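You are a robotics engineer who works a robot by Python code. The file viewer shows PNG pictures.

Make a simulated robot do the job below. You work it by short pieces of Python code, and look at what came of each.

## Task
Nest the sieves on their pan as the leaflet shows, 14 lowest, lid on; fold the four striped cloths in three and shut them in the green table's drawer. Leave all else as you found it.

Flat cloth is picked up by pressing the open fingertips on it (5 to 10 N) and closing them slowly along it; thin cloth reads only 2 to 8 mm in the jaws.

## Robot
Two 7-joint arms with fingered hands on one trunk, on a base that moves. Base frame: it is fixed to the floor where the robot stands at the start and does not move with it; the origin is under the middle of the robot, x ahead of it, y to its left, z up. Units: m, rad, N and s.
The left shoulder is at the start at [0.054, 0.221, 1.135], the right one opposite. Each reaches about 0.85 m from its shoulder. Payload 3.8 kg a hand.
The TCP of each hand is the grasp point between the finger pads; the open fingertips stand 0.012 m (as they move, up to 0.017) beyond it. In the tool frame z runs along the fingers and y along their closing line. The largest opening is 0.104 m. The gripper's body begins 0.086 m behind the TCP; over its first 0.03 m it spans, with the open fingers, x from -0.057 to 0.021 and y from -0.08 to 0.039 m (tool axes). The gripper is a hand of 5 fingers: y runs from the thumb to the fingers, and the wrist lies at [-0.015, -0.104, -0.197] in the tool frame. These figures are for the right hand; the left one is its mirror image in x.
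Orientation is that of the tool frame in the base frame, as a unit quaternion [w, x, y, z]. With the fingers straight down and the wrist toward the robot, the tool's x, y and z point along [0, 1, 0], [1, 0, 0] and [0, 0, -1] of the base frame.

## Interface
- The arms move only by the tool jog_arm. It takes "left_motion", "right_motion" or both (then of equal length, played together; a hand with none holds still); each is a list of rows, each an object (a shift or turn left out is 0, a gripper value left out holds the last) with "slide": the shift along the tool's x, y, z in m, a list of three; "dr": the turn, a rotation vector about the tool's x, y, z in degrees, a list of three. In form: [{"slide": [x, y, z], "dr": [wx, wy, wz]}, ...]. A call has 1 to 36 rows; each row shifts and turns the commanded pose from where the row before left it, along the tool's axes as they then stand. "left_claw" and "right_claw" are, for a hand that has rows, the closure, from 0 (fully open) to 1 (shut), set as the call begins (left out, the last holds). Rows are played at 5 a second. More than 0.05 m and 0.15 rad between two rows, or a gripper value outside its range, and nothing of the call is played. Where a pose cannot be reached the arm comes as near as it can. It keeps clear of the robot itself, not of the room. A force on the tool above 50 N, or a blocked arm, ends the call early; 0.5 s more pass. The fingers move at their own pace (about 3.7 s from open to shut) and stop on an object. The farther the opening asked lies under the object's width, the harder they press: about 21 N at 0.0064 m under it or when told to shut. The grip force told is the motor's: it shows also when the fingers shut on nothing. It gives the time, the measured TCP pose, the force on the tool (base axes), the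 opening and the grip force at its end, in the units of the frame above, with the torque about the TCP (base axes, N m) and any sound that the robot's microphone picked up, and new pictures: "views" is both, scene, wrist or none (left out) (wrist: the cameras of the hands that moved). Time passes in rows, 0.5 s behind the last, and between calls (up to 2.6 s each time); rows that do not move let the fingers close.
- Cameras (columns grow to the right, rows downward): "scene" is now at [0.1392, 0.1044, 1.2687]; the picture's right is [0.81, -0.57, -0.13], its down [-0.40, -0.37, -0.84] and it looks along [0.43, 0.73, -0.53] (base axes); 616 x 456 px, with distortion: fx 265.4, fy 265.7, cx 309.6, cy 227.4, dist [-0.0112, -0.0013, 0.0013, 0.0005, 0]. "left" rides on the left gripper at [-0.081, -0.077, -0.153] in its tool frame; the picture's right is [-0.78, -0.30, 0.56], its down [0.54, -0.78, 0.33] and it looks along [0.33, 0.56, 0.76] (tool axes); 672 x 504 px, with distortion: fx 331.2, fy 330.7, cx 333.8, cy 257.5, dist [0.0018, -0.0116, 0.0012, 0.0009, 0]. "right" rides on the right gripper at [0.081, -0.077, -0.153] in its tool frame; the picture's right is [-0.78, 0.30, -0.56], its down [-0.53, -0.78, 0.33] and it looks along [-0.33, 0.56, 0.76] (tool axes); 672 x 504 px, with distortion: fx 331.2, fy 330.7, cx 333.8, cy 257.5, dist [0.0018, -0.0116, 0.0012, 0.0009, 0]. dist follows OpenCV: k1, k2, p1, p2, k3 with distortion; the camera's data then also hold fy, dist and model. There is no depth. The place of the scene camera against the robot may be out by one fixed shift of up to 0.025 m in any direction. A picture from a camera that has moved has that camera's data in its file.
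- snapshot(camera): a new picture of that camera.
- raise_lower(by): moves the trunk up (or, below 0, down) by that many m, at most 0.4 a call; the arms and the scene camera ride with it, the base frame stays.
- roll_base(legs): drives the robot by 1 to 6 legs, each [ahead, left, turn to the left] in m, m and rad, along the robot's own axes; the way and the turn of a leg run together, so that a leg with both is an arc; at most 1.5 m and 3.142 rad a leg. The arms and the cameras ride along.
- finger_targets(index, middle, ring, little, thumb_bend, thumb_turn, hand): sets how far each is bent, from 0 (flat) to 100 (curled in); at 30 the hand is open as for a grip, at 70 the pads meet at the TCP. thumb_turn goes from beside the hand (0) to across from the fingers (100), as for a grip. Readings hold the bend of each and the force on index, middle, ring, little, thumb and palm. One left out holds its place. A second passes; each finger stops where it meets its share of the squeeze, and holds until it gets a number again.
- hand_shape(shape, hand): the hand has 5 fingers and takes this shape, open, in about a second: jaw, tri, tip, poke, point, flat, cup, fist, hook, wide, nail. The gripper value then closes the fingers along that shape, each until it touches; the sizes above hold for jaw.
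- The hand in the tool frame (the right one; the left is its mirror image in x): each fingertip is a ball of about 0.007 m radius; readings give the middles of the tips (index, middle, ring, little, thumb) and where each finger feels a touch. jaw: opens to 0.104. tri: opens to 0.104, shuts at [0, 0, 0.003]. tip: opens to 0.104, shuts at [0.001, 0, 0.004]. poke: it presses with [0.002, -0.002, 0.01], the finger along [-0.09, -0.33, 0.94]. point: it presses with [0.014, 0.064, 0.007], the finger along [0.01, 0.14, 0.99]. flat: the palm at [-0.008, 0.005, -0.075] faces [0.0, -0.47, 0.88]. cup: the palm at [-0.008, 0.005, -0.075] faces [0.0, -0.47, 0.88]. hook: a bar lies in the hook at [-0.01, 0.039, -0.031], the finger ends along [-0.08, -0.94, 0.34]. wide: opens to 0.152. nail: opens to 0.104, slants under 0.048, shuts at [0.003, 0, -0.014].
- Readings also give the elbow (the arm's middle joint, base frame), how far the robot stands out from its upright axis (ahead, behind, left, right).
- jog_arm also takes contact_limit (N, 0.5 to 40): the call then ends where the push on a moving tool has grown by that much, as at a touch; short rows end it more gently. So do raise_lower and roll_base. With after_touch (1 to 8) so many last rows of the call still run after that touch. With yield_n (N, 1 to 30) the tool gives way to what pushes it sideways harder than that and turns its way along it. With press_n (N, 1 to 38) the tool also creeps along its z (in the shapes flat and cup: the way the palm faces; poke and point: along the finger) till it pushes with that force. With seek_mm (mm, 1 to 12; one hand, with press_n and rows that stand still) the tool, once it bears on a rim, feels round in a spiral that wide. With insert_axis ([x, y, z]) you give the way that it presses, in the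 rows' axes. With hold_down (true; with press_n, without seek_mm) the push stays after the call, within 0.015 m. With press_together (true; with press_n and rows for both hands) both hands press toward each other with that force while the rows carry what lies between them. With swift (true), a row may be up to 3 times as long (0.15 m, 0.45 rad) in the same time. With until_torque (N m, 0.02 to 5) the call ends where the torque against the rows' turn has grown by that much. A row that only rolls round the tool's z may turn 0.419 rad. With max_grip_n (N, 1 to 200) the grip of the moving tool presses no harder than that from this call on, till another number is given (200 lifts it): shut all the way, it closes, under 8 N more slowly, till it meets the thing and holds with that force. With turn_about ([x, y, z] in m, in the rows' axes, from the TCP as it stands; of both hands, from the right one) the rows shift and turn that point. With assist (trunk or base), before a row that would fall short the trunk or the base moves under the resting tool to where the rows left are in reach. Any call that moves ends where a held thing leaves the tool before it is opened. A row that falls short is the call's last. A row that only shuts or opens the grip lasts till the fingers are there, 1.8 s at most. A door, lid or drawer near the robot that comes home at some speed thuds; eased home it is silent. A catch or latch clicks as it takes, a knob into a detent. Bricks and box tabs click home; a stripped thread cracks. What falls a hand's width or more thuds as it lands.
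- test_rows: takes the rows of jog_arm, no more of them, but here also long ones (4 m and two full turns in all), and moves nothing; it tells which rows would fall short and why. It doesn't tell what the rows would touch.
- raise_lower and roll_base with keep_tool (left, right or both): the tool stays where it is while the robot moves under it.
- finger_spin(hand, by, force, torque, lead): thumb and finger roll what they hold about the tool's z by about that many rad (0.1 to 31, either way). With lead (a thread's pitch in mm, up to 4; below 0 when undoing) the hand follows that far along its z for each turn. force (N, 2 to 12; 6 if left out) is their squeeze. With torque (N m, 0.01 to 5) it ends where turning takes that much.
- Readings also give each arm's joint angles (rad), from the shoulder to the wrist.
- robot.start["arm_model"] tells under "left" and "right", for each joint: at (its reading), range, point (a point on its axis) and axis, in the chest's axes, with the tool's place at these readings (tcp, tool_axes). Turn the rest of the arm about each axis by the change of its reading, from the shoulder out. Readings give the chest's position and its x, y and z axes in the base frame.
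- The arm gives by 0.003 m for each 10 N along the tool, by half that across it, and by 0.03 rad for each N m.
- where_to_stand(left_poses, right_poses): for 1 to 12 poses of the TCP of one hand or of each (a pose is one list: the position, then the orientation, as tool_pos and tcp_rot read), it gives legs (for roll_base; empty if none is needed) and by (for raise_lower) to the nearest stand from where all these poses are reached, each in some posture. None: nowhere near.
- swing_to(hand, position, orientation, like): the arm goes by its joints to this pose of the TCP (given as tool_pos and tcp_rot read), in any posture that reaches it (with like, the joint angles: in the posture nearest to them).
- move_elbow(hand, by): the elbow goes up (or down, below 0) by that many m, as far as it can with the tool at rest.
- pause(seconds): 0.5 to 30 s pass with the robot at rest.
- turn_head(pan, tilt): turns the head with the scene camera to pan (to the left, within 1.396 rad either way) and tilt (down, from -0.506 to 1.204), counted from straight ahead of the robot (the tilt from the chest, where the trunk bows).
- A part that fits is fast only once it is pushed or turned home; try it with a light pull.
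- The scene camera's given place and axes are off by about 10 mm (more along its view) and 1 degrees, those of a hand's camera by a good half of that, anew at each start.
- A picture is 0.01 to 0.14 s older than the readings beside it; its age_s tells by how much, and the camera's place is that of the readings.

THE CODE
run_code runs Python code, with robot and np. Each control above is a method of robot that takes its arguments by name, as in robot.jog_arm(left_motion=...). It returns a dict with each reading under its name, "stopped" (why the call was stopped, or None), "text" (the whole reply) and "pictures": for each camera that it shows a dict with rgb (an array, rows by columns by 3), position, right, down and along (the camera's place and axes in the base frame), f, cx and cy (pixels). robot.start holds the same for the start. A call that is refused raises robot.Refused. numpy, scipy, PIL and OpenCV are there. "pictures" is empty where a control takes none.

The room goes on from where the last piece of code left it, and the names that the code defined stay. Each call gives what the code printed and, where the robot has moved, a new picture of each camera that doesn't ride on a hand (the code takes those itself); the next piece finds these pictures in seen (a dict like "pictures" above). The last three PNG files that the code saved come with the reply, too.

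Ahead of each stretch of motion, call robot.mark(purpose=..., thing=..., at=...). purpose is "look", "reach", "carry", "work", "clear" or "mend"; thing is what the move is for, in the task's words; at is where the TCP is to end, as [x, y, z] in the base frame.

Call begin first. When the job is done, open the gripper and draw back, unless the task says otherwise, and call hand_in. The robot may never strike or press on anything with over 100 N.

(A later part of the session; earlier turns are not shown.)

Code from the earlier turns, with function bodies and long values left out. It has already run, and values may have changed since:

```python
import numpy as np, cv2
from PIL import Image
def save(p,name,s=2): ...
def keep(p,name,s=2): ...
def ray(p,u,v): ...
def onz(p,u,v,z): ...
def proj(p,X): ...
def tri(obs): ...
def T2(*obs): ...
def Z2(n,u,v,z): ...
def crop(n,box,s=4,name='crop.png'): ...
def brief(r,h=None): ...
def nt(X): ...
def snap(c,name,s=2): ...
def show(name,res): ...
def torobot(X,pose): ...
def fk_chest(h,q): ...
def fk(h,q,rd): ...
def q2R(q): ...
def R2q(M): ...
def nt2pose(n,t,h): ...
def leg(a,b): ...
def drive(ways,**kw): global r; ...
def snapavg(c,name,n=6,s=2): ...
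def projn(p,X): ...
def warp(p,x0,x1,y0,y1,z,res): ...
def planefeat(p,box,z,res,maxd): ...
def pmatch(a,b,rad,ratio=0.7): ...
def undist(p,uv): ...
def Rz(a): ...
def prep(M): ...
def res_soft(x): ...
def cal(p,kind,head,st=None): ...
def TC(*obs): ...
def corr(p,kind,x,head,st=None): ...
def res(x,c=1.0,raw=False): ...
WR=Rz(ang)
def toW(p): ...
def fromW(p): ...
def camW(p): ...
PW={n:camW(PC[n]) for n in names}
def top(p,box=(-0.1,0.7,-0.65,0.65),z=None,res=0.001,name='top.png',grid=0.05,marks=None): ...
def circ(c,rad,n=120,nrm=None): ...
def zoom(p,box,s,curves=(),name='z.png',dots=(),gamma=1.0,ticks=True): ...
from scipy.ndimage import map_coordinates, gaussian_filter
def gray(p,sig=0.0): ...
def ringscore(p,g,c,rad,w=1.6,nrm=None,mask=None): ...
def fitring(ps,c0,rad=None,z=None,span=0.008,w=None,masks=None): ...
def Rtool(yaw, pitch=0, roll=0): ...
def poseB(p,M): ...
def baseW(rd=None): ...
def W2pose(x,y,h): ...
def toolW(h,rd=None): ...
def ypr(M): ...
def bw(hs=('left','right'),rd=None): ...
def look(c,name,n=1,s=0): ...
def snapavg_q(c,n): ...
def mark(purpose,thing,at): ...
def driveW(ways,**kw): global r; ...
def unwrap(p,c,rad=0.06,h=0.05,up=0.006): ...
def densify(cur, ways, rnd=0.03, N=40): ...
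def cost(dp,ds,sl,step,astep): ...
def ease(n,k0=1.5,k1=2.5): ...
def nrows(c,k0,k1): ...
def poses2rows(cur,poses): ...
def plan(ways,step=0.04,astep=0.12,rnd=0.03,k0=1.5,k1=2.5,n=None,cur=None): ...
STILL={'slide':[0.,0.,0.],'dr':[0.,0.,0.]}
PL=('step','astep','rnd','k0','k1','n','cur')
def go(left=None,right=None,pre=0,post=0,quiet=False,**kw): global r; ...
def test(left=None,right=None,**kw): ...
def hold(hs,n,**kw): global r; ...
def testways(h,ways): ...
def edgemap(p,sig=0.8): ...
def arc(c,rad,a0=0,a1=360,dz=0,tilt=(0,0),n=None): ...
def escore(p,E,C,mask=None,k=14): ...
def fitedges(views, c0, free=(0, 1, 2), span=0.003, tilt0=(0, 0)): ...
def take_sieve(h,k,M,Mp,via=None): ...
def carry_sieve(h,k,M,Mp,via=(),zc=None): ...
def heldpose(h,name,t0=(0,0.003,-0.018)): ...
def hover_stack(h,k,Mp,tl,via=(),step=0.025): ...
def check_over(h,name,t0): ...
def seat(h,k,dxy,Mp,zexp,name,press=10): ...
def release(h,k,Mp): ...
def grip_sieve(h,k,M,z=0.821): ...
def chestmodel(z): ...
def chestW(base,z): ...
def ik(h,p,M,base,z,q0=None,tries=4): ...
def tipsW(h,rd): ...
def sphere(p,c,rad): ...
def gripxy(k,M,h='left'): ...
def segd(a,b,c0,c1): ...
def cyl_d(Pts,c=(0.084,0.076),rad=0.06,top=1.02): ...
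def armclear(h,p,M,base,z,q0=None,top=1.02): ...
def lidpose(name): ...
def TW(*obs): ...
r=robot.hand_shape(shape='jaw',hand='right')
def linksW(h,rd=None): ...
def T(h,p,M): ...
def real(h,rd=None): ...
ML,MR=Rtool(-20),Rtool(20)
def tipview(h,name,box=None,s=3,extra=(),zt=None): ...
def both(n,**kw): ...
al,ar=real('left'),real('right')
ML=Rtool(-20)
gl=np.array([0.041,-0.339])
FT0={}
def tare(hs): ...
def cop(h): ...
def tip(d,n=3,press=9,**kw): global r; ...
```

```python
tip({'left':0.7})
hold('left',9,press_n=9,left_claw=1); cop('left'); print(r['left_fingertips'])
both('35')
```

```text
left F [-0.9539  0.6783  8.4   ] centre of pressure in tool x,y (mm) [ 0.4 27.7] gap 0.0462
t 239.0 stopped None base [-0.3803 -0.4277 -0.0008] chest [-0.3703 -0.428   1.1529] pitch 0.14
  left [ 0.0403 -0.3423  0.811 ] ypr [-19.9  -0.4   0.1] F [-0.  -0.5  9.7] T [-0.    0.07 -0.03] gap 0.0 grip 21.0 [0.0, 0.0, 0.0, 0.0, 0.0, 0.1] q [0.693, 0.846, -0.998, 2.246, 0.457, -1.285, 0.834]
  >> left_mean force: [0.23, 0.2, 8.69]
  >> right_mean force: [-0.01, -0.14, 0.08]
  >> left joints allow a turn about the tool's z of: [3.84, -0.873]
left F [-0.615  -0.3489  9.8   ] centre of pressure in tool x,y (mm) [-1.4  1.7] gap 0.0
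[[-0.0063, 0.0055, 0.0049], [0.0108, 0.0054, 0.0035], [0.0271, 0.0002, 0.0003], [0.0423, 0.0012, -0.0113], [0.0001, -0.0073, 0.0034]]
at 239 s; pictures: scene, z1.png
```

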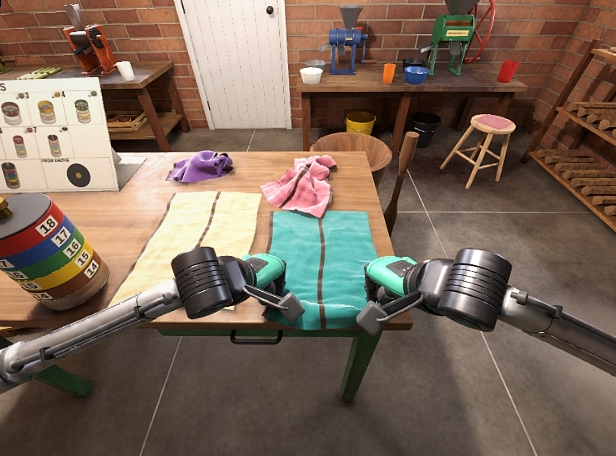

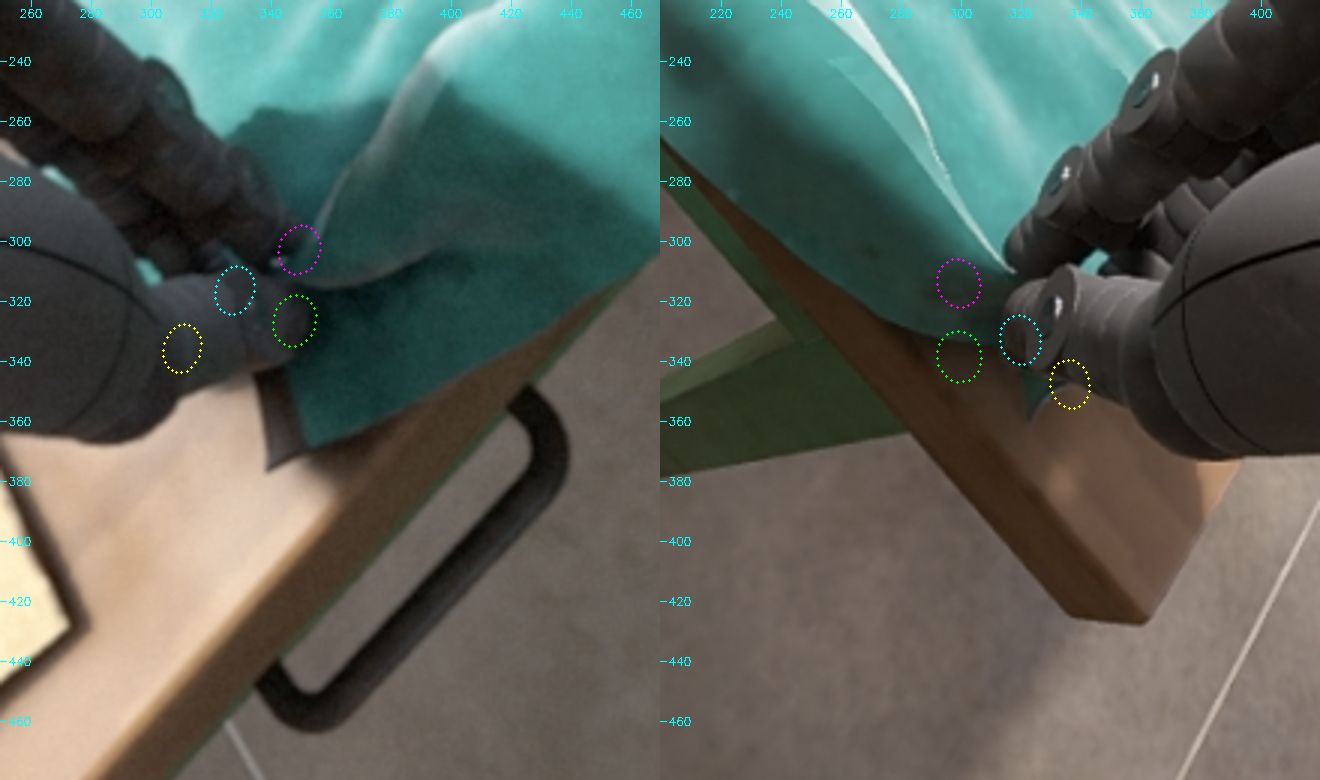

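```python
al,ar=real('left'),real('right'); mark('work','teal cloth',[0.19,-0.43,0.83])
go(left=[T('left',[al[0]-0.006,al[1],ar[2]],ML)],step=0.012); print(r['left_fingertips'])
both('36',zt=0.83); look('scene','s25',3,0); top(PW['s25'],box=(-0.1,0.66,-0.68,0.15),res=0.0008,name='t1.png'); print(real('left'),real('right'))
```

```text
t 240.1 stopped None base [-0.3803 -0.4277 -0.0008] chest [-0.3693 -0.4278  1.1527] pitch 0.141
  left [ 0.0345 -0.3419  0.8288] ypr [-19.9  -0.7   0.2] F [ 0.6 -0.2 -0.1] T [ 0.02  0.07 -0.02] gap 0.0 grip 21.1 [0.0, 0.0, 0.0, 0.0, 0.0, 0.0] q [0.709, 0.853, -0.976, 2.293, 0.489, -1.34, 0.841]
  >> left joints allow a turn about the tool's z of: [3.84, -0.873]
[[-0.0063, 0.0055, 0.0049], [0.0103, 0.0034, 0.0036], [0.0271, 0.0002, 0.0003], [0.0423, 0.0012, -0.0113], [0.0001, -0.0073, 0.0034]]
[ 0.0356 -0.3391  0.8348] [ 0.0136 -0.526   0.8395]
at 240 s; pictures: scene, z1.png, t1.png
```

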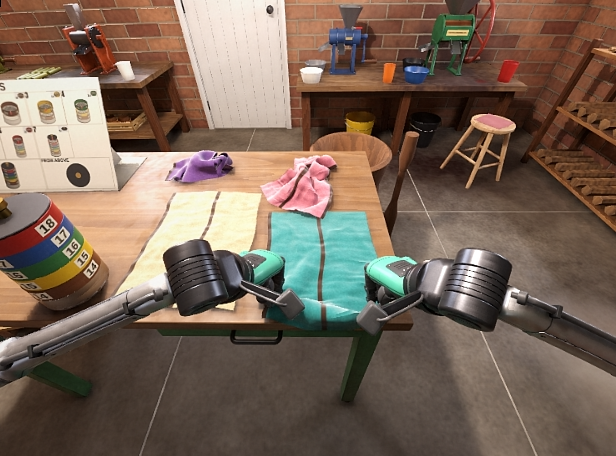

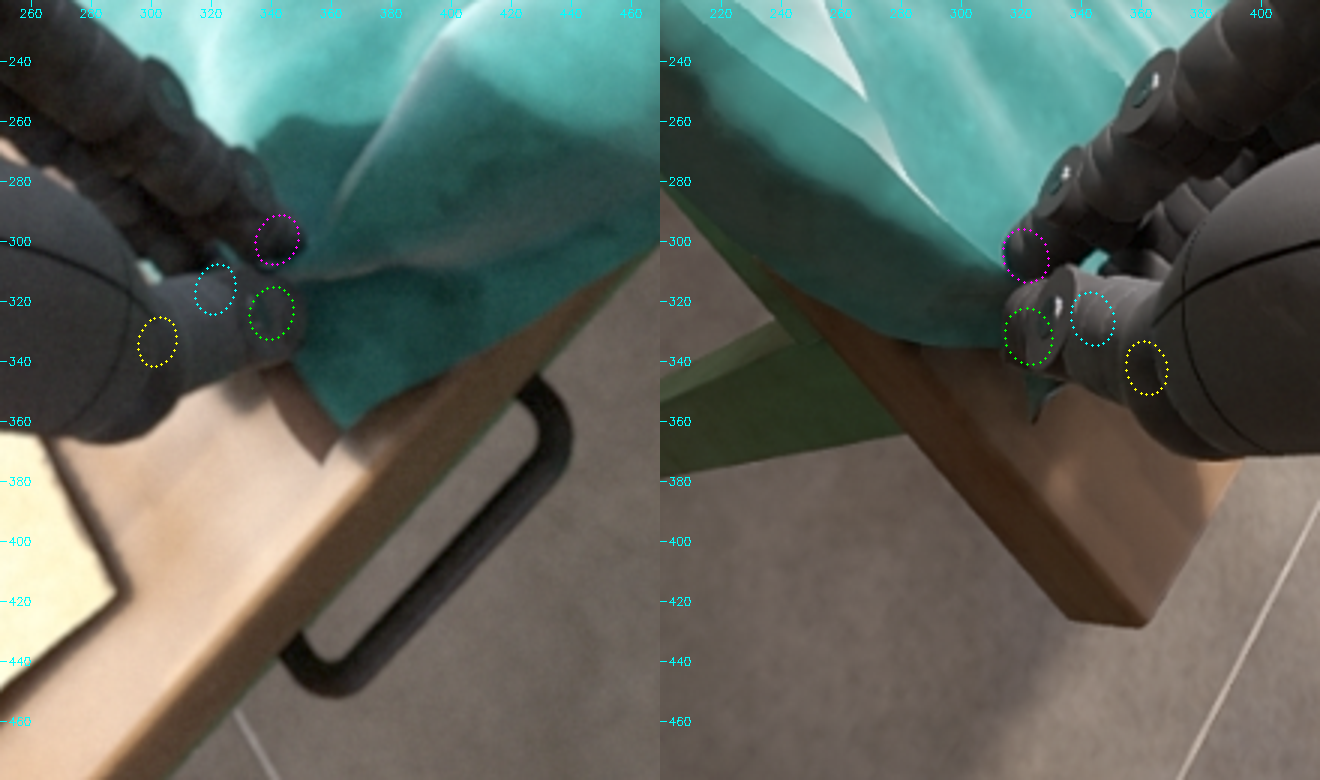

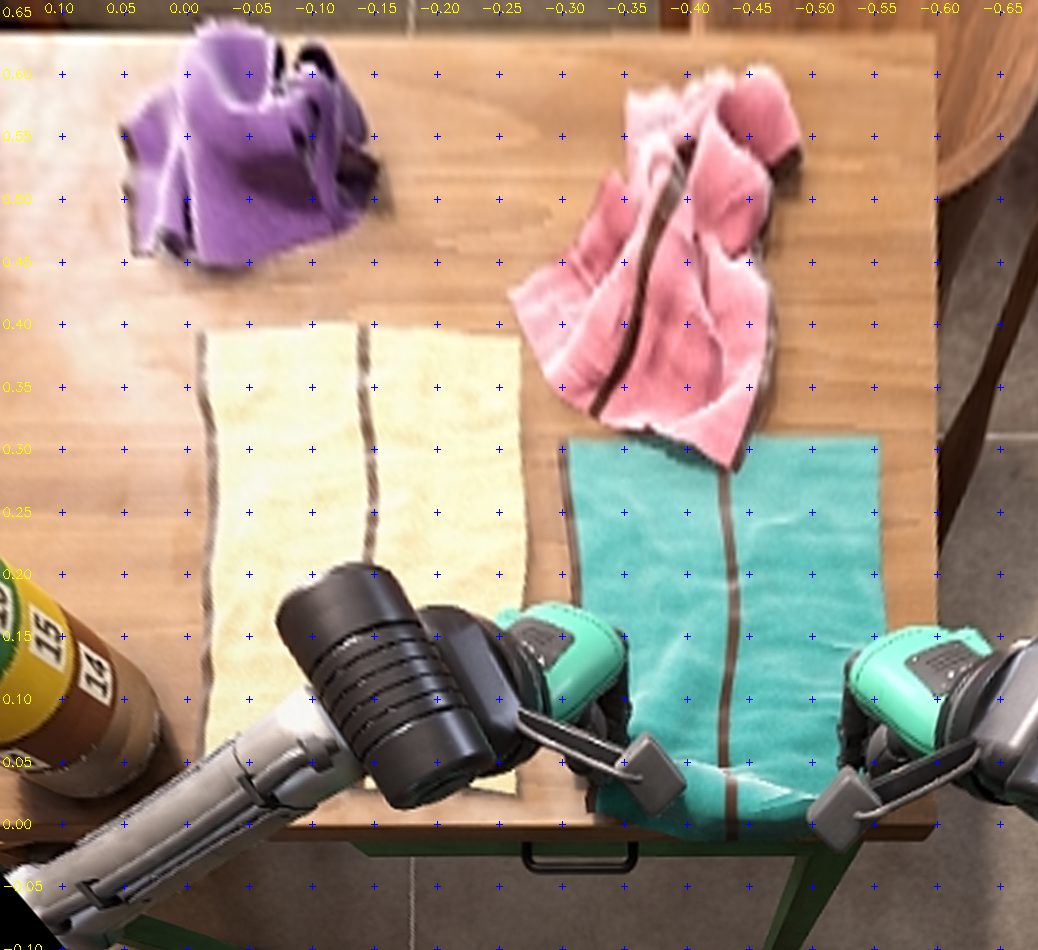

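```python
al,ar=real('left'),real('right')
go(left=[T('left',[0.068,-0.336,0.858],ML),T('left',[0.112,-0.338,0.83],ML)],right=[T('right',[0.068,-0.530,0.878],MR),T('right',[0.138,-0.530,0.83],MR)],step=0.014,rnd=0.02)
both('37',zt=0.82); Image.open('z1.png').save('z0.png')
hold(['left','right'],6,left_claw=0.5,right_claw=0.5)
both('38'); look('scene','s26',3,0); top(PW['s26'],box=(-0.1,0.45,-0.68,-0.15),res=0.0006,name='t1.png');
```

```text
t 243.0 stopped None base [-0.3803 -0.4277 -0.0008] chest [-0.3695 -0.4278  1.1527] pitch 0.141
  left [ 0.1107 -0.3408  0.8246] ypr [-19.9   0.2   0.1] F [ 0.4 -0.6 -0.1] T [0.02 0.06 0.  ] gap 0.0 grip 21.3 [0.1, 0.0, 0.0, 0.1, 0.1, 0.0] q [0.803, 0.744, -0.949, 2.032, 0.562, -1.253, 0.698]
  right [ 0.1425 -0.5336  0.8294] ypr [20.1 -0.1  0.1] F [-0.3  0.2  0.1] T [ 0.06 -0.03  0.02] gap 0.0 grip 20.7 [0.0, 0.0, 0.0, 0.0, 0.0, 0.0] q [0.773, 0.698, -0.829, 1.929, 0.611, -1.248, 0.555]
  >> left joints allow a turn about the tool's z of: [3.491, -1.047]
  >> right joints allow a turn about the tool's z of: [1.222, -3.316]
t 245.6 stopped None base [-0.3803 -0.4277 -0.0008] chest [-0.3693 -0.4278  1.1527] pitch 0.141
  left [ 0.1107 -0.3405  0.8244] ypr [-19.9   0.2   0.1] F [ 0.5 -0.1 -0.1] T [ 0.02  0.07 -0.01] gap 0.0507 grip 0.1 [0.0, 0.0, 0.0, 0.1, 0.0, 0.0] q [0.803, 0.744, -0.949, 2.032, 0.562, -1.253, 0.698]
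  right [ 0.1426 -0.5336  0.8293] ypr [20.1  0.1  0.1] F [-0.1 -0.4 -0.2] T [ 0.07 -0.04  0.02] gap 0.0513 grip 0.1 [0.1, 0.1, 0.0, 0.0, 0.0, 0.0] q [0.773, 0.698, -0.829, 1.93, 0.609, -1.248, 0.557]
  >> left_mean force: [-0.59, 0.09, -0.08]
  >> right_mean force: [0.18, 0.29, -0.12]
  >> left joints allow a turn about the tool's z of: [3.491, -1.047]
  >> right joints allow a turn about the tool's z of: [1.222, -3.316]
at 246 s; pictures: scene, z0.png, z1.png, t1.png
```

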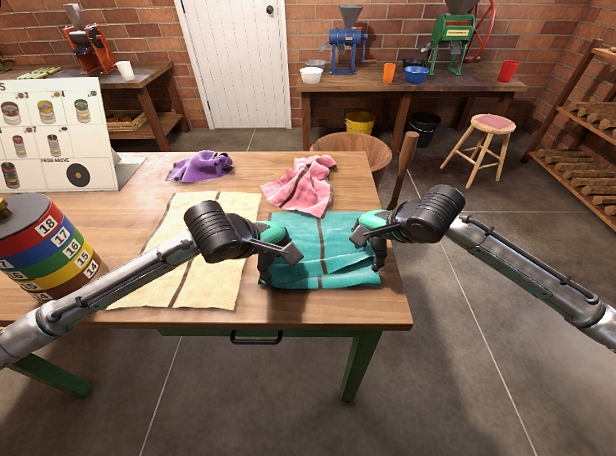

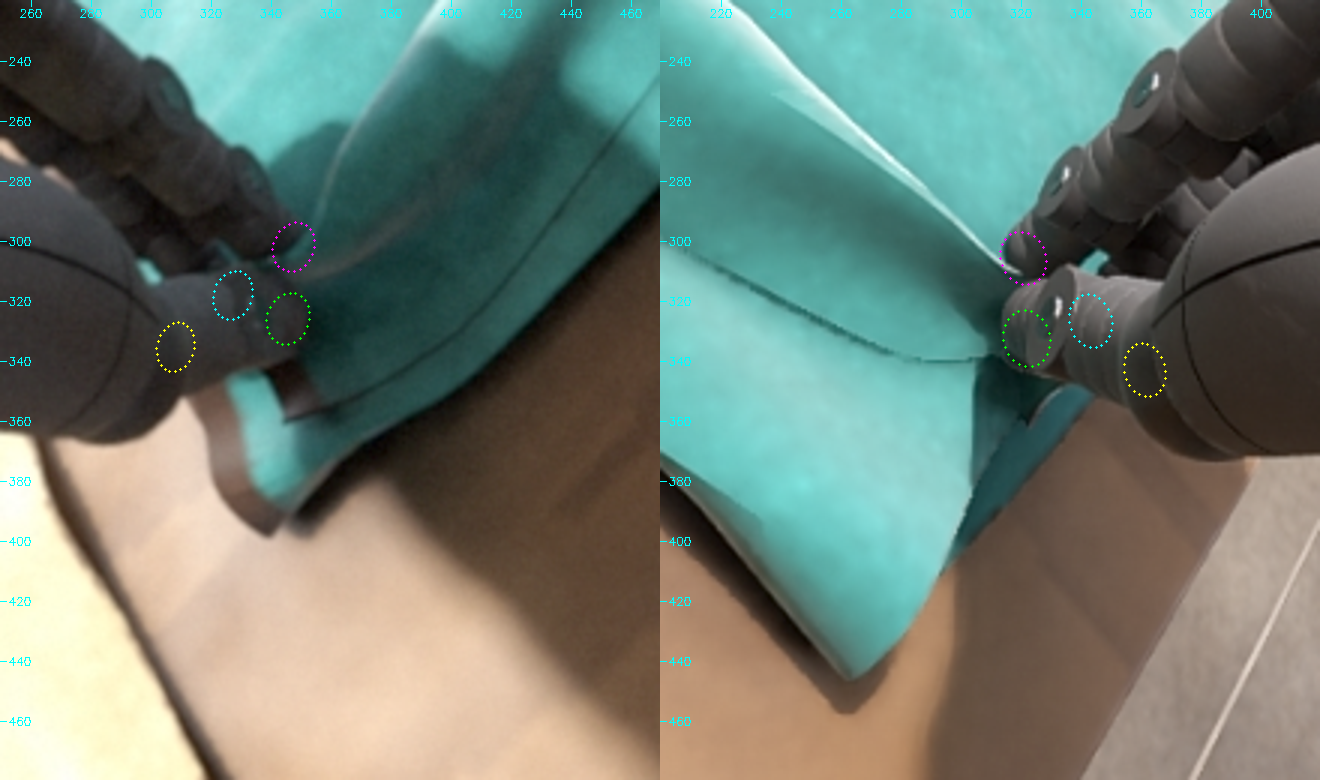

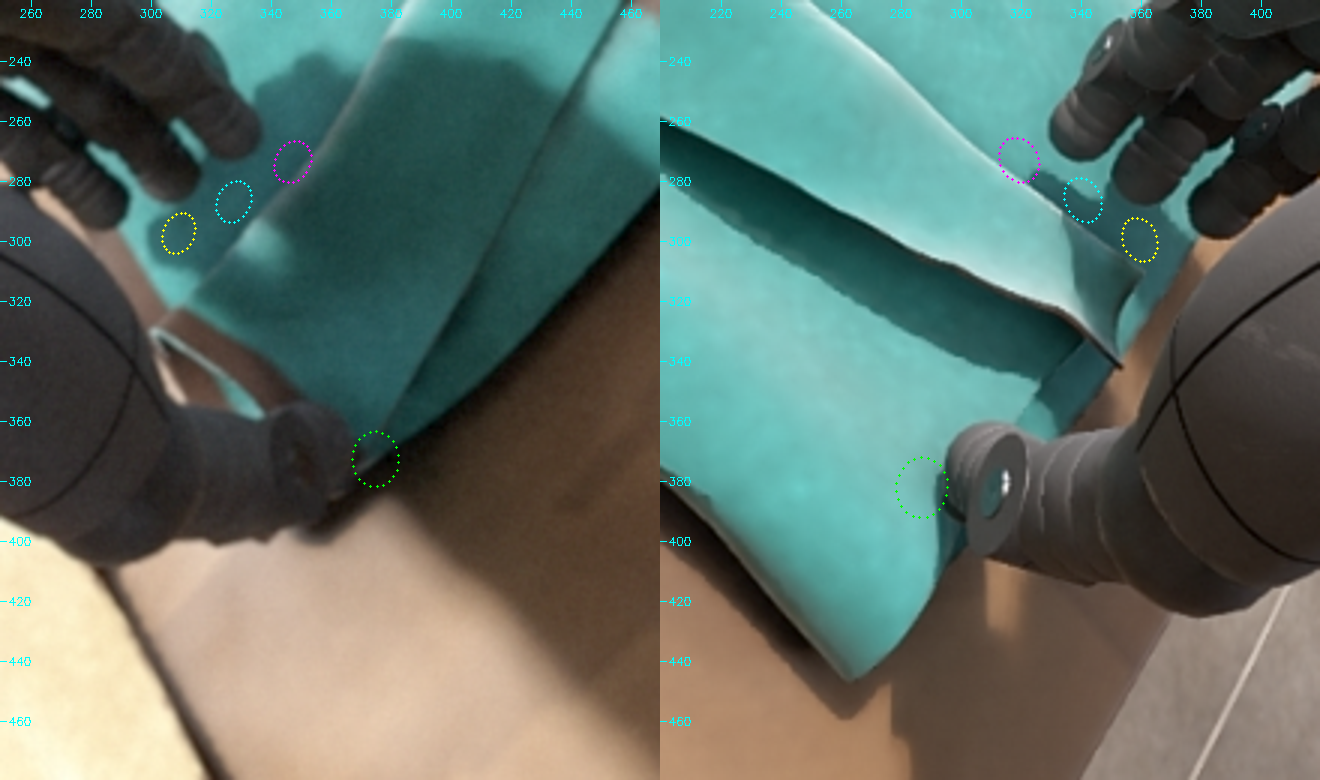

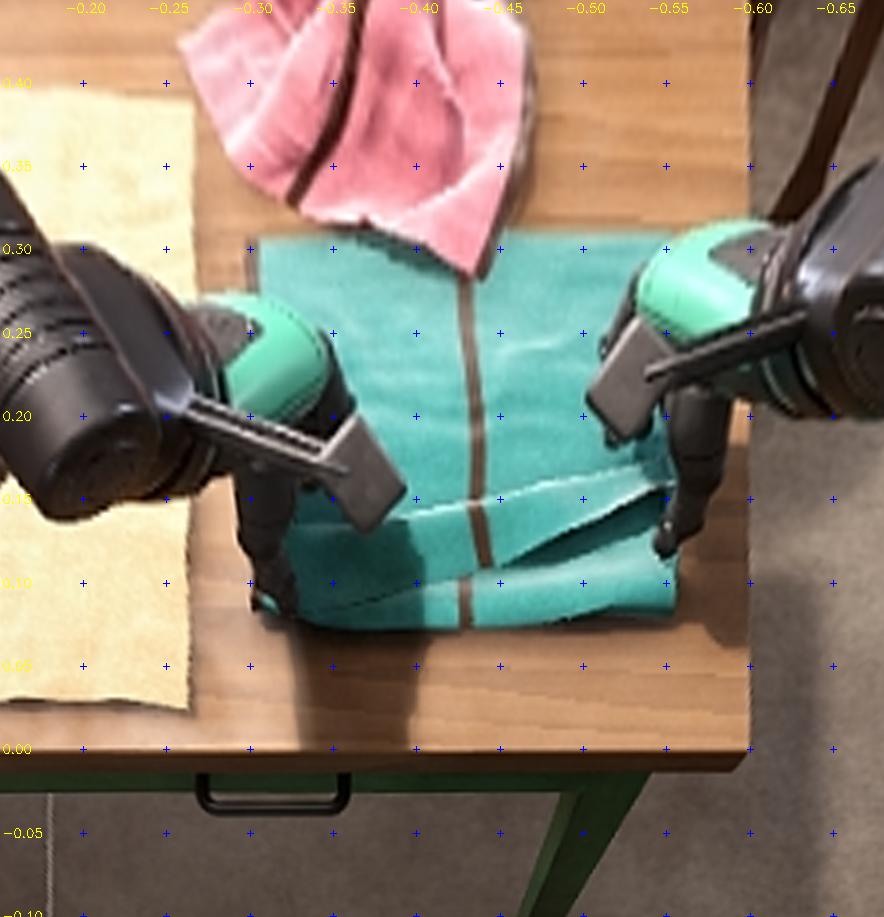

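```python
al,ar=real('left'),real('right'); mark('clear','teal cloth',[0.1,-0.33,0.93])
go(left=[T('left',al+[0,0,0.05],ML),T('left',[0.08,-0.30,0.93],Rtool(-10,10))],right=[T('right',ar+[0,0,0.05],MR),T('right',[0.12,-0.62,0.95],MR)],rnd=0.03,quiet=True)
look('scene','s27',3,2); look('left','l39',3,0)
for nm,obs in {'bar L':(('s23',235,341.5),('r4',113,223)),'bar R':(('s23',278,341.5),('r4',170,256))}.items(): print(nm,TW(*obs))
hb=lambda x,z:[np.c_[np.full(30,x),np.linspace(-0.34,-0.26,30),np.full(30,z)]]
def fitbar(names):
    gs=[gray(PW[n],0.8) for n in names]
    f=lambda v: sum(map_coordinates(g,projn(PW[n],hb(*v)[0])[:,::-1].T,order=1).mean() for n,g in zip(names,gs))
    c=sorted((f((x_,z_)),x_,z_) for x_ in np.arange(-0.02,0.03,0.001) for z_ in np.arange(0.68,0.74,0.001)); return c[0]
print(fitbar(['s8','s23','r4','l31','l34','s9']))
for b in [(-0.60,-0.48,0),(-0.64,-0.46,0)]:
    for x_ in (0.0,-0.12,-0.26): print(b,x_,ik('left',[x_,-0.30,0.712],Rtool(0,65),b,1.15,q0=[0.3,0.3,0,1.2,0,0,0]))
```

```text
bar L (array([-0.0048, -0.2578,  0.7301]), [0.0024, 0.0024])
bar R (array([-0.0134, -0.348 ,  0.7529]), [0.0022, 0.0022])
(np.float64(23.53826702508436), np.float64(0.006000000000000023), np.float64(0.7040000000000001))
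(-0.6, -0.48, 0) 0.0 (0.0, array([ 0.17,  0.04, -0.14,  1.16,  0.26,  0.61, -0.2 ]), array([-0.513, -0.251,  0.853]))
(-0.6, -0.48, 0) -0.12 (0.0, array([-0.23,  0.02, -0.09,  1.52,  0.15,  0.64, -0.16]), array([-0.629, -0.256,  0.862]))
(-0.6, -0.48, 0) -0.26 (0.0, array([-0.62,  0.13, -0.17,  1.72,  0.27,  0.85, -0.25]), array([-0.727, -0.227,  0.914]))
(-0.64, -0.46, 0) 0.0 (0.0, array([ 0.33,  0.  , -0.16,  0.96,  0.27,  0.65, -0.22]), array([-0.507, -0.244,  0.863]))
(-0.64, -0.46, 0) -0.12 (0.0, array([-0.1 , -0.01, -0.12,  1.42,  0.18,  0.62, -0.21]), array([-0.632, -0.245,  0.854]))
(-0.64, -0.46, 0) -0.26 (0.0, array([-0.51,  0.03, -0.15,  1.68,  0.17,  0.77, -0.22]), array([-0.744, -0.236,  0.895]))
at 248 s; pictures: scene, s27.png
```

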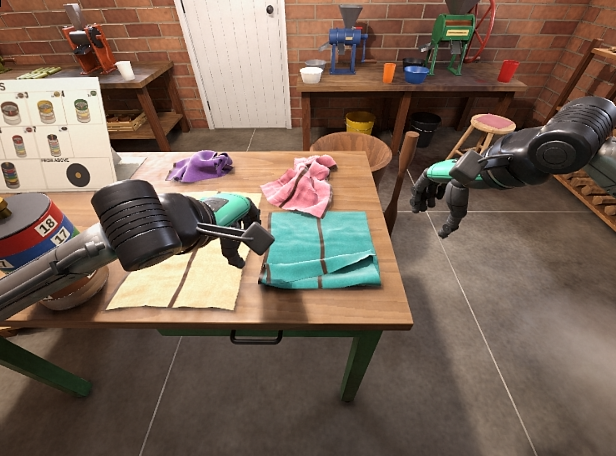

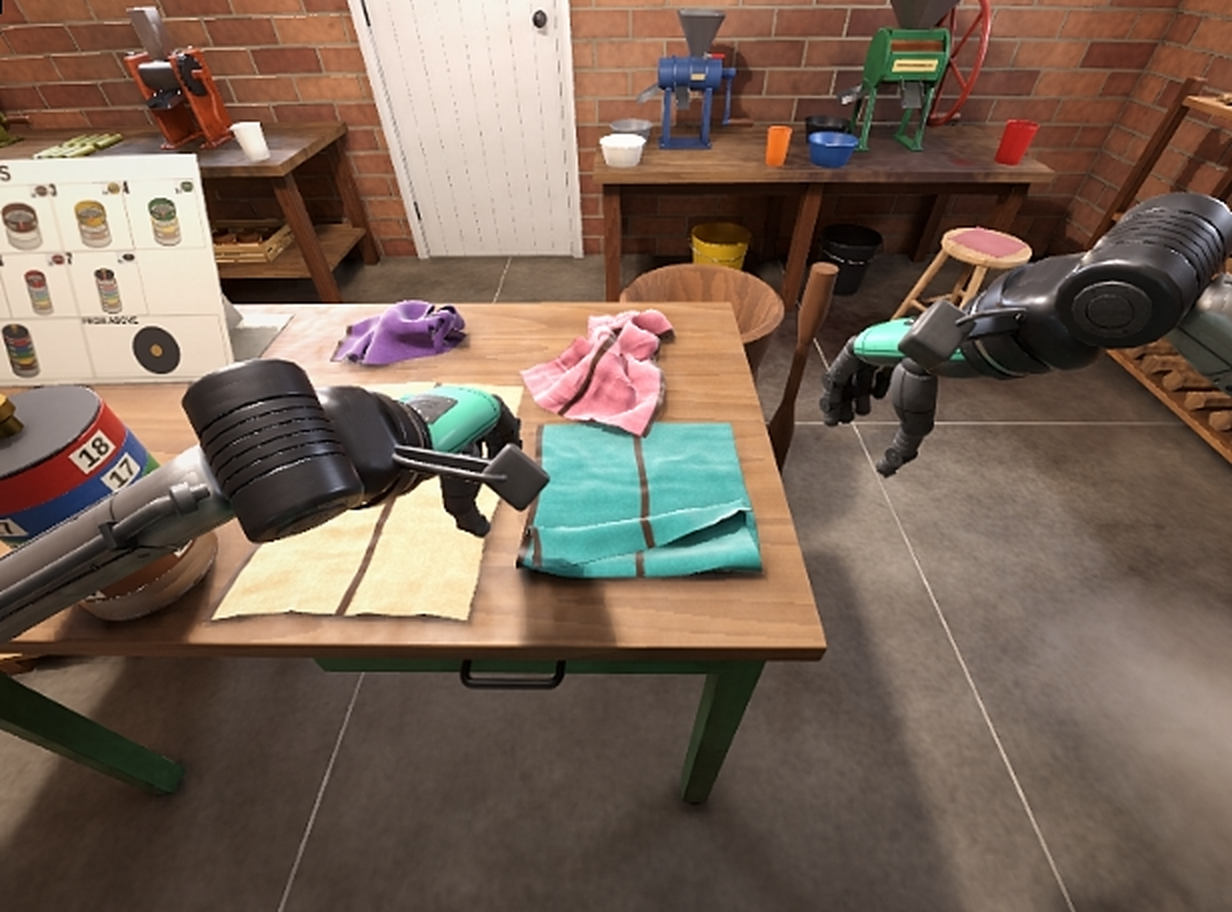

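```python
bw(['left','right'])
look('scene','s28',4,2)
```

```text
t 248.1 stopped None base [-0.3803 -0.4277 -0.0008] chest [-0.3694 -0.4278  1.1525] pitch 0.141
  left [ 0.0803 -0.3032  0.9243] ypr [-10.2  10.1  -0.1] F [ 0.8 -0.2  0. ] T [ 0.04  0.09 -0.01] gap 0.0507 grip 0.0 [0.1, 0.1, 0.0, 0.1, 0.1, 0.0] q [0.794, 0.941, -0.806, 2.381, 0.517, -1.401, 0.944]
  right [ 0.1245 -0.6251  0.9492] ypr [20.1  0.2  0.1] F [-0.2 -0.1 -0.1] T [ 0.02 -0.05  0.  ] gap 0.0513 grip 0.1 [0.1, 0.0, 0.0, 0.0, 0.0, 0.0] q [0.841, 0.981, -0.576, 2.1, 0.99, -1.379, 0.449]
  >> left joints allow a turn about the tool's z of: [4.014, -0.698]
  >> right joints allow a turn about the tool's z of: [2.443, -3.316]
at 248 s; pictures: s28.png
```

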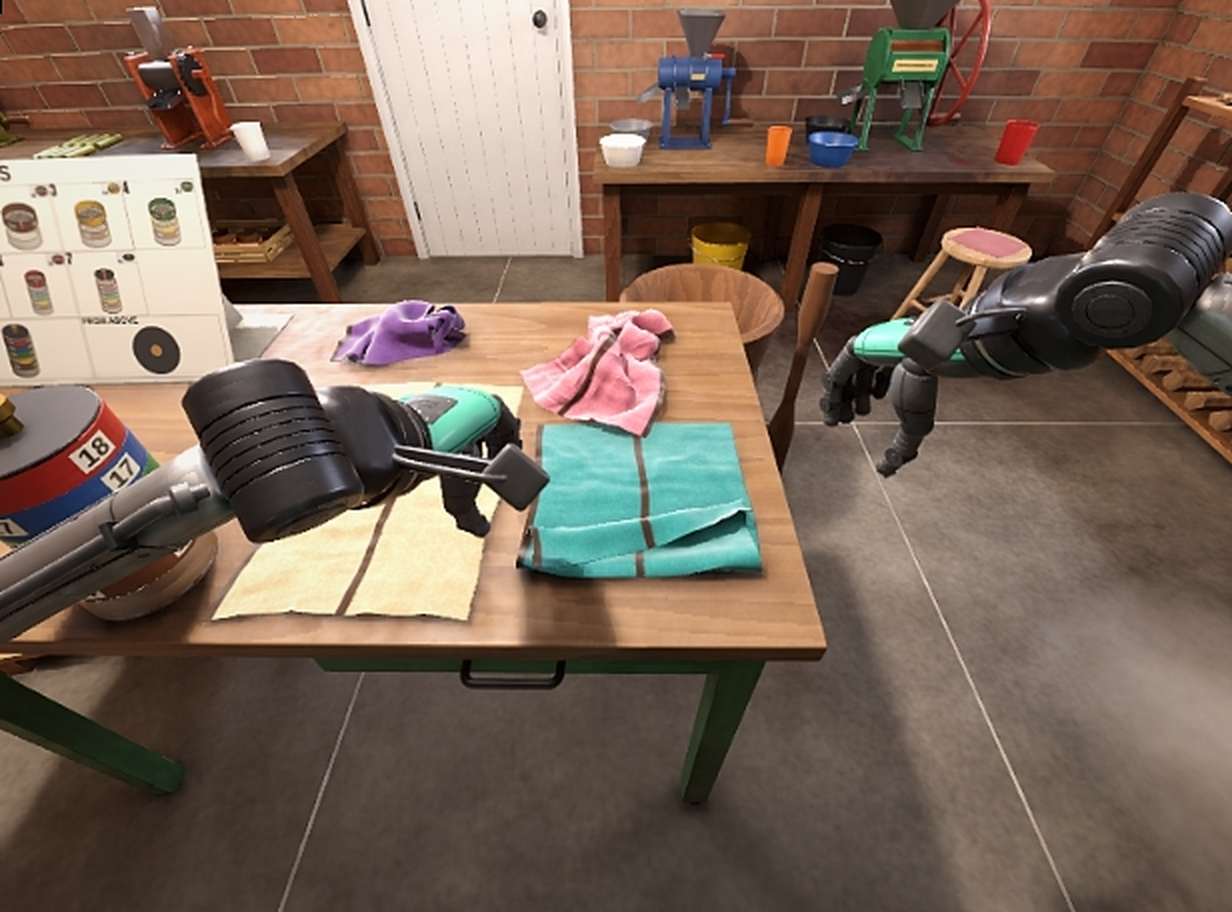

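```python
top(PW['s28'],box=(-0.05,0.65,-0.65,0.1),res=0.0007,name='top.png')
print(PL)
print([k for k in r.keys()])
print(r['text'])
```

```text
('step', 'astep', 'rnd', 'k0', 'k1', 'n', 'cur')
['stopped', 'text', 'time_s', 'left_tool_pos', 'left_tcp_rot', 'left_ft_force', 'left_torque', 'left_finger_gap', 'left_finger_force', 'left_shape', 'left_bend', 'left_finger forces', 'left_fingertips', 'left_joint angles', 'left_elbow', 'right_tool_pos', 'right_tcp_rot', 'right_ft_force', 'right_torque', 'right_finger_gap', 'right_finger_force', 'right_shape', 'right_bend', 'right_finger forces', 'right_fingertips', 'right_joint angles', 'right_elbow', "left joints allow a turn about the tool's z of", "right joints allow a turn about the tool's z of", 'trunk travel left (down, up)', 'robot x, y, heading', 'stands out', 'chest position', 'chest axes', 'head pan, tilt', 'pictures']
time_s: 248.1
left_tool_pos: [0.7775, 0.9431, 0.9243]
left_tcp_rot: [0.064, 0.736, -0.672, -0.06]
left_ft_force: [-0.8, 0.0, 0.0]
left_torque: [-0.01, -0.1, -0.01]
left_finger_gap: 0.0507
left_finger_force: 0.0
left_shape: jaw
left_bend: [50.0, 50.0, 50.0, 50.0, 51.0, 100.0]
left_finger forces: [0.1, 0.1, 0.0, 0.1, 0.1, 0.0]
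left_fingertips: [[-0.0064, 0.0331, 0.0043], [0.0112, 0.0328, 0.0042], [0.0281, 0.0339, 0.0002], [0.0414, 0.0367, -0.0123], [0.0, -0.0343, 0.0026]]
left_joint angles: [0.794, 0.941, -0.806, 2.381, 0.517, -1.401, 0.944]
left_elbow: [1.132, 0.7091, 1.009]
right_tool_pos: [0.6493, 1.2417, 0.9492]
right_tcp_rot: [0.002, 0.889, -0.458, 0.0]
right_ft_force: [0.2, 0.2, -0.1]
right_torque: [-0.03, 0.04, 0.0]
right_finger_gap: 0.0513
right_finger_force: 0.1
right_shape: jaw
right_bend: [50.0, 50.0, 50.0, 50.0, 50.0, 100.0]
right_finger forces: [0.1, 0.0, 0.0, 0.0, 0.0, 0.0]
right_fingertips: [[0.0064, 0.0334, 0.0036], [-0.0111, 0.0339, 0.0034], [-0.0277, 0.0334, 0.001], [-0.0413, 0.0357, -0.0118], [-0.0001, -0.0348, 0.0029]]
right_joint angles: [0.841, 0.981, -0.576, 2.1, 0.99, -1.379, 0.449]
right_elbow: [0.8899, 1.5751, 1.029]
left joints allow a turn about the tool's z of: [4.014, -0.698]
right joints allow a turn about the tool's z of: [2.443, -3.316]
trunk travel left (down, up): [-0.226, 0.231]
robot x, y, heading: [1.1884, 1.1857, -2.873]
stands out: [0.57, 0.36, 0.52, 0.53]
chest position: [1.1779, 1.1829, 1.1525]
chest axes: [[-0.954, -0.2647, -0.1407], [0.2674, -0.9636, 0.0001], [-0.1355, -0.0376, 0.9901]]
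head pan, tilt: [0.002, 0.649]
at 248 s; pictures: top.png
```

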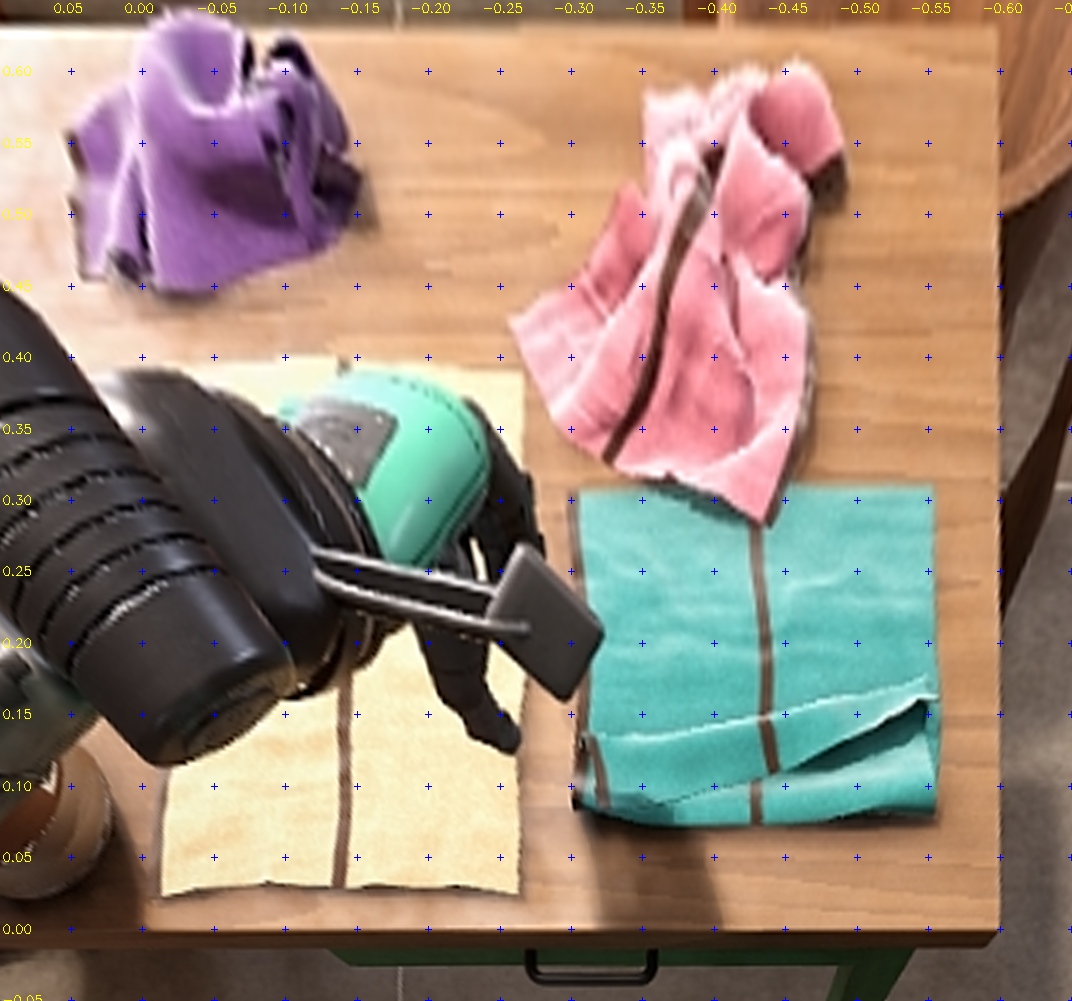

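```python
for b in [(-0.62,-0.47,0),(-0.62,-0.44,0),(-0.62,-0.40,0),(-0.63,-0.50,0)]:
    for x in (0.012,-0.15,-0.28):
        print(b,x,[ik('left',[x,-0.31,0.71],Rtool(yw,pt),b,1.153) for yw,pt in ((0,65),(-15,65))])
for b in [(-0.62,-0.33,0),(-0.62,-0.2,0)]:
    for x in (0.012,-0.15,-0.28):
        print('R',b,x,[ik('right',[x,-0.29,0.71],Rtool(yw,pt),b,1.153) for yw,pt in ((0,65),(15,65))])
```

```text
(-0.62, -0.47, 0) 0.012 [(0.0, array([ 0.4 ,  0.23, -0.62,  0.97, -2.21, -0.79,  2.65]), array([-0.472, -0.199,  0.875])), (0.0, array([ 0.37,  0.18, -0.31,  0.92,  0.09,  0.69,  0.16]), array([-0.477, -0.205,  0.872]))]
(-0.62, -0.47, 0) -0.15 [(0.0, array([-0.15,  0.31, -0.46,  1.51, -2.34, -0.81,  2.55]), array([-0.626, -0.172,  0.87 ])), (0.0, array([-0.19,  0.27, -0.24,  1.5 ,  0.15,  0.67,  0.04]), array([-0.636, -0.177,  0.871]))]
(-0.62, -0.47, 0) -0.28 [(0.0, array([-0.41,  0.5 , -0.61,  1.69, -2.25, -1.08,  2.46]), array([-0.689, -0.124,  0.91 ])), (0.0, array([-0.58,  0.23, -0.15,  1.69,  0.02,  0.83,  0.06]), array([-0.736, -0.188,  0.914]))]
(-0.62, -0.44, 0) 0.012 [(0.0, array([ 0.38,  0.11, -0.49,  0.94, -2.38, -0.76,  2.66]), array([-0.476, -0.202,  0.87 ])), (0.0, array([ 0.36,  0.11, -0.29,  0.92,  0.05,  0.67,  0.13]), array([-0.478, -0.195,  0.87 ]))]
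(-0.62, -0.44, 0) -0.15 [(0.0, array([-0.09,  0.33, -0.59,  1.49, -2.21, -0.87,  2.43]), array([-0.61 , -0.141,  0.868])), (0.0, array([-0.21,  0.13, -0.19,  1.5 , -0.04,  0.65,  0.1 ]), array([-0.641, -0.185,  0.865]))]
(-0.62, -0.44, 0) -0.28 [(0.0, array([-0.42,  0.39, -0.6 ,  1.67, -2.33, -1.04,  2.44]), array([-0.697, -0.122,  0.901])), (0.0, array([-0.56,  0.22, -0.23,  1.69,  0.07,  0.82, -0.05]), array([-0.733, -0.163,  0.91 ]))]
(-0.62, -0.4, 0) 0.012 [(0.0, array([ 0.46,  0.11, -0.72,  0.88, -2.12, -0.86,  2.53]), array([-0.456, -0.166,  0.877])), (0.0, array([ 0.37,  0.01, -0.24,  0.9 , -0.02,  0.67,  0.08]), array([-0.476, -0.183,  0.87 ]))]
(-0.62, -0.4, 0) -0.15 [(0.0, array([-0.07,  0.23, -0.61,  1.45, -2.25, -0.88,  2.38]), array([-0.607, -0.13 ,  0.861])), (0.0, array([-0.17,  0.16, -0.33,  1.48,  0.19,  0.65, -0.13]), array([-0.631, -0.142,  0.863]))]
(-0.62, -0.4, 0) -0.28 [(0.0, array([-0.39,  0.32, -0.66,  1.63, -2.35, -1.05,  2.38]), array([-0.692, -0.106,  0.891])), (0.0, array([-0.54,  0.15, -0.29,  1.68,  0.06,  0.8 , -0.12]), array([-0.731, -0.144,  0.905]))]
(-0.63, -0.5, 0) 0.012 [(0.0, array([ 0.34, -0.06,  0.05,  0.93, -0.09,  0.66,  0.01]), array([-0.494, -0.295,  0.867])), (0.0, array([ 0.42,  0.23, -0.33,  0.85,  0.09,  0.73,  0.22]), array([-0.474, -0.222,  0.88 ]))]
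(-0.63, -0.5, 0) -0.15 [(0.0, array([ 0.  ,  0.56, -0.72,  1.5 , -1.98, -0.97,  2.46]), array([-0.593, -0.141,  0.889])), (0.0, array([-0.16,  0.35, -0.25,  1.47,  0.22,  0.69,  0.05]), array([-0.634, -0.185,  0.875]))]
(-0.63, -0.5, 0) -0.28 [(0.0, array([-0.4 ,  0.58, -0.6 ,  1.69, -2.19, -1.09,  2.49]), array([-0.688, -0.133,  0.917])), (0.0, array([-0.24,  0.84, -0.8 ,  1.68, -2.17, -1.11,  2.66]), array([-0.639, -0.076,  0.944]))]
R (-0.62, -0.33, 0) 0.012 [(0.15, array([ 0.77, -0.32, -1.09,  0.19, -1.83, -1.11,  2.6 ]), array([-0.401, -0.436,  0.937])), (0.0, array([ 0.52, -0.25, -0.25,  0.57,  0.06,  0.78, -0.18]), array([-0.438, -0.472,  0.897]))]
R (-0.62, -0.33, 0) -0.15 [(0.0, array([ 0.06, -0.05, -0.77,  1.18, -2.25, -1.  ,  2.24]), array([-0.571, -0.516,  0.856])), (0.0, array([-0.07, -0.08, -0.48,  1.3 ,  0.25,  0.68, -0.4 ]), array([-0.606, -0.514,  0.859]))]
R (-0.62, -0.33, 0) -0.28 [(0.0, array([-0.18,  0.09, -0.94,  1.38, -2.25, -1.19,  2.16]), array([-0.645, -0.552,  0.864])), (0.0, array([-0.44, -0.05, -0.51,  1.51,  0.11,  0.81, -0.4 ]), array([-0.707, -0.522,  0.89 ]))]
R (-0.62, -0.2, 0) 0.012 [(0.0, array([ 0.46,  0.11, -0.72,  0.88, -2.12, -0.86,  2.52]), array([-0.456, -0.434,  0.877])), (0.0, array([ 0.36, -0.02, -0.17,  0.9 , -0.13,  0.67,  0.14]), array([-0.477, -0.409,  0.869]))]
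R (-0.62, -0.2, 0) -0.15 [(0.0, array([-0.06,  0.24, -0.63,  1.45, -2.22, -0.89,  2.37]), array([-0.605, -0.474,  0.861])), (0.0, array([-0.17,  0.15, -0.33,  1.48,  0.17,  0.65, -0.11]), array([-0.631, -0.456,  0.863]))]
R (-0.62, -0.2, 0) -0.28 [(0.0, array([-0.39,  0.31, -0.66,  1.63, -2.35, -1.05,  2.38]), array([-0.693, -0.494,  0.891])), (0.0, array([-0.54,  0.14, -0.28,  1.68,  0.04,  0.8 , -0.11]), array([-0.731, -0.454,  0.905]))]
at 248 s; pictures: none, as the robot has not moved
```

```python
mark('reach',"the green table's drawer",[0.012,-0.31,0.71])
driveW([(-0.60,-0.46,0)])
bw(['left','right'])
look('scene','s29',4,2)
look('left','l40',2,1.5)
Mh=Rtool(0,68)
p0,M0=toolW('left')
ways=[(np.array([-0.11,-0.31,0.80]),Rtool(0,50)),(np.array([-0.05,-0.31,0.735]),Mh),(np.array([0.012,-0.31,0.71]),Mh),(np.array([-0.28,-0.31,0.71]),Mh)]
testways('left',ways)
```

```text
t 250.4 stopped None base [-0.5996 -0.4595 -0.0018] chest [-0.5871 -0.4601  1.1524] pitch 0.142
  left [-0.1374 -0.3365  0.9237] ypr [-10.3  10.1  -0.1] F [ 0.6 -0.3 -0.1] T [0.04 0.07 0.01] gap 0.0507 grip 0.1 [0.0, 0.0, 0.0, 0.0, 0.0, 0.0] q [0.794, 0.941, -0.806, 2.381, 0.517, -1.401, 0.944]
  right [-0.0936 -0.6583  0.9486] ypr [20.   0.1  0.1] F [-0.1  0.1  0.3] T [-0.02 -0.   -0.01] gap 0.0513 grip 0.0 [0.0, 0.0, 0.0, 0.0, 0.0, 0.0] q [0.841, 0.979, -0.576, 2.098, 0.988, -1.379, 0.449]
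Traceback (most recent call last):
  File "code93", line 5, in <module>
    look('left','l40',2,1.5)
    ~~~~^^^^^^^^^^^^^^^^^^^^
  File "code27", line 22, in look
    if s: save(p,name+'.png',s)
          ~~~~^^^^^^^^^^^^^^^^^
  File "code1", line 8, in save
    if s!=1: im=im.resize((im.width*s,im.height*s),Image.LANCZOS)
                ~~~~~~~~~^^^^^^^^^^^^^^^^^^^^^^^^^^^^^^^^^^^^^^^^
TypeError: 'float' object cannot be interpreted as an integer
at 250 s; pictures: scene, s29.png
```

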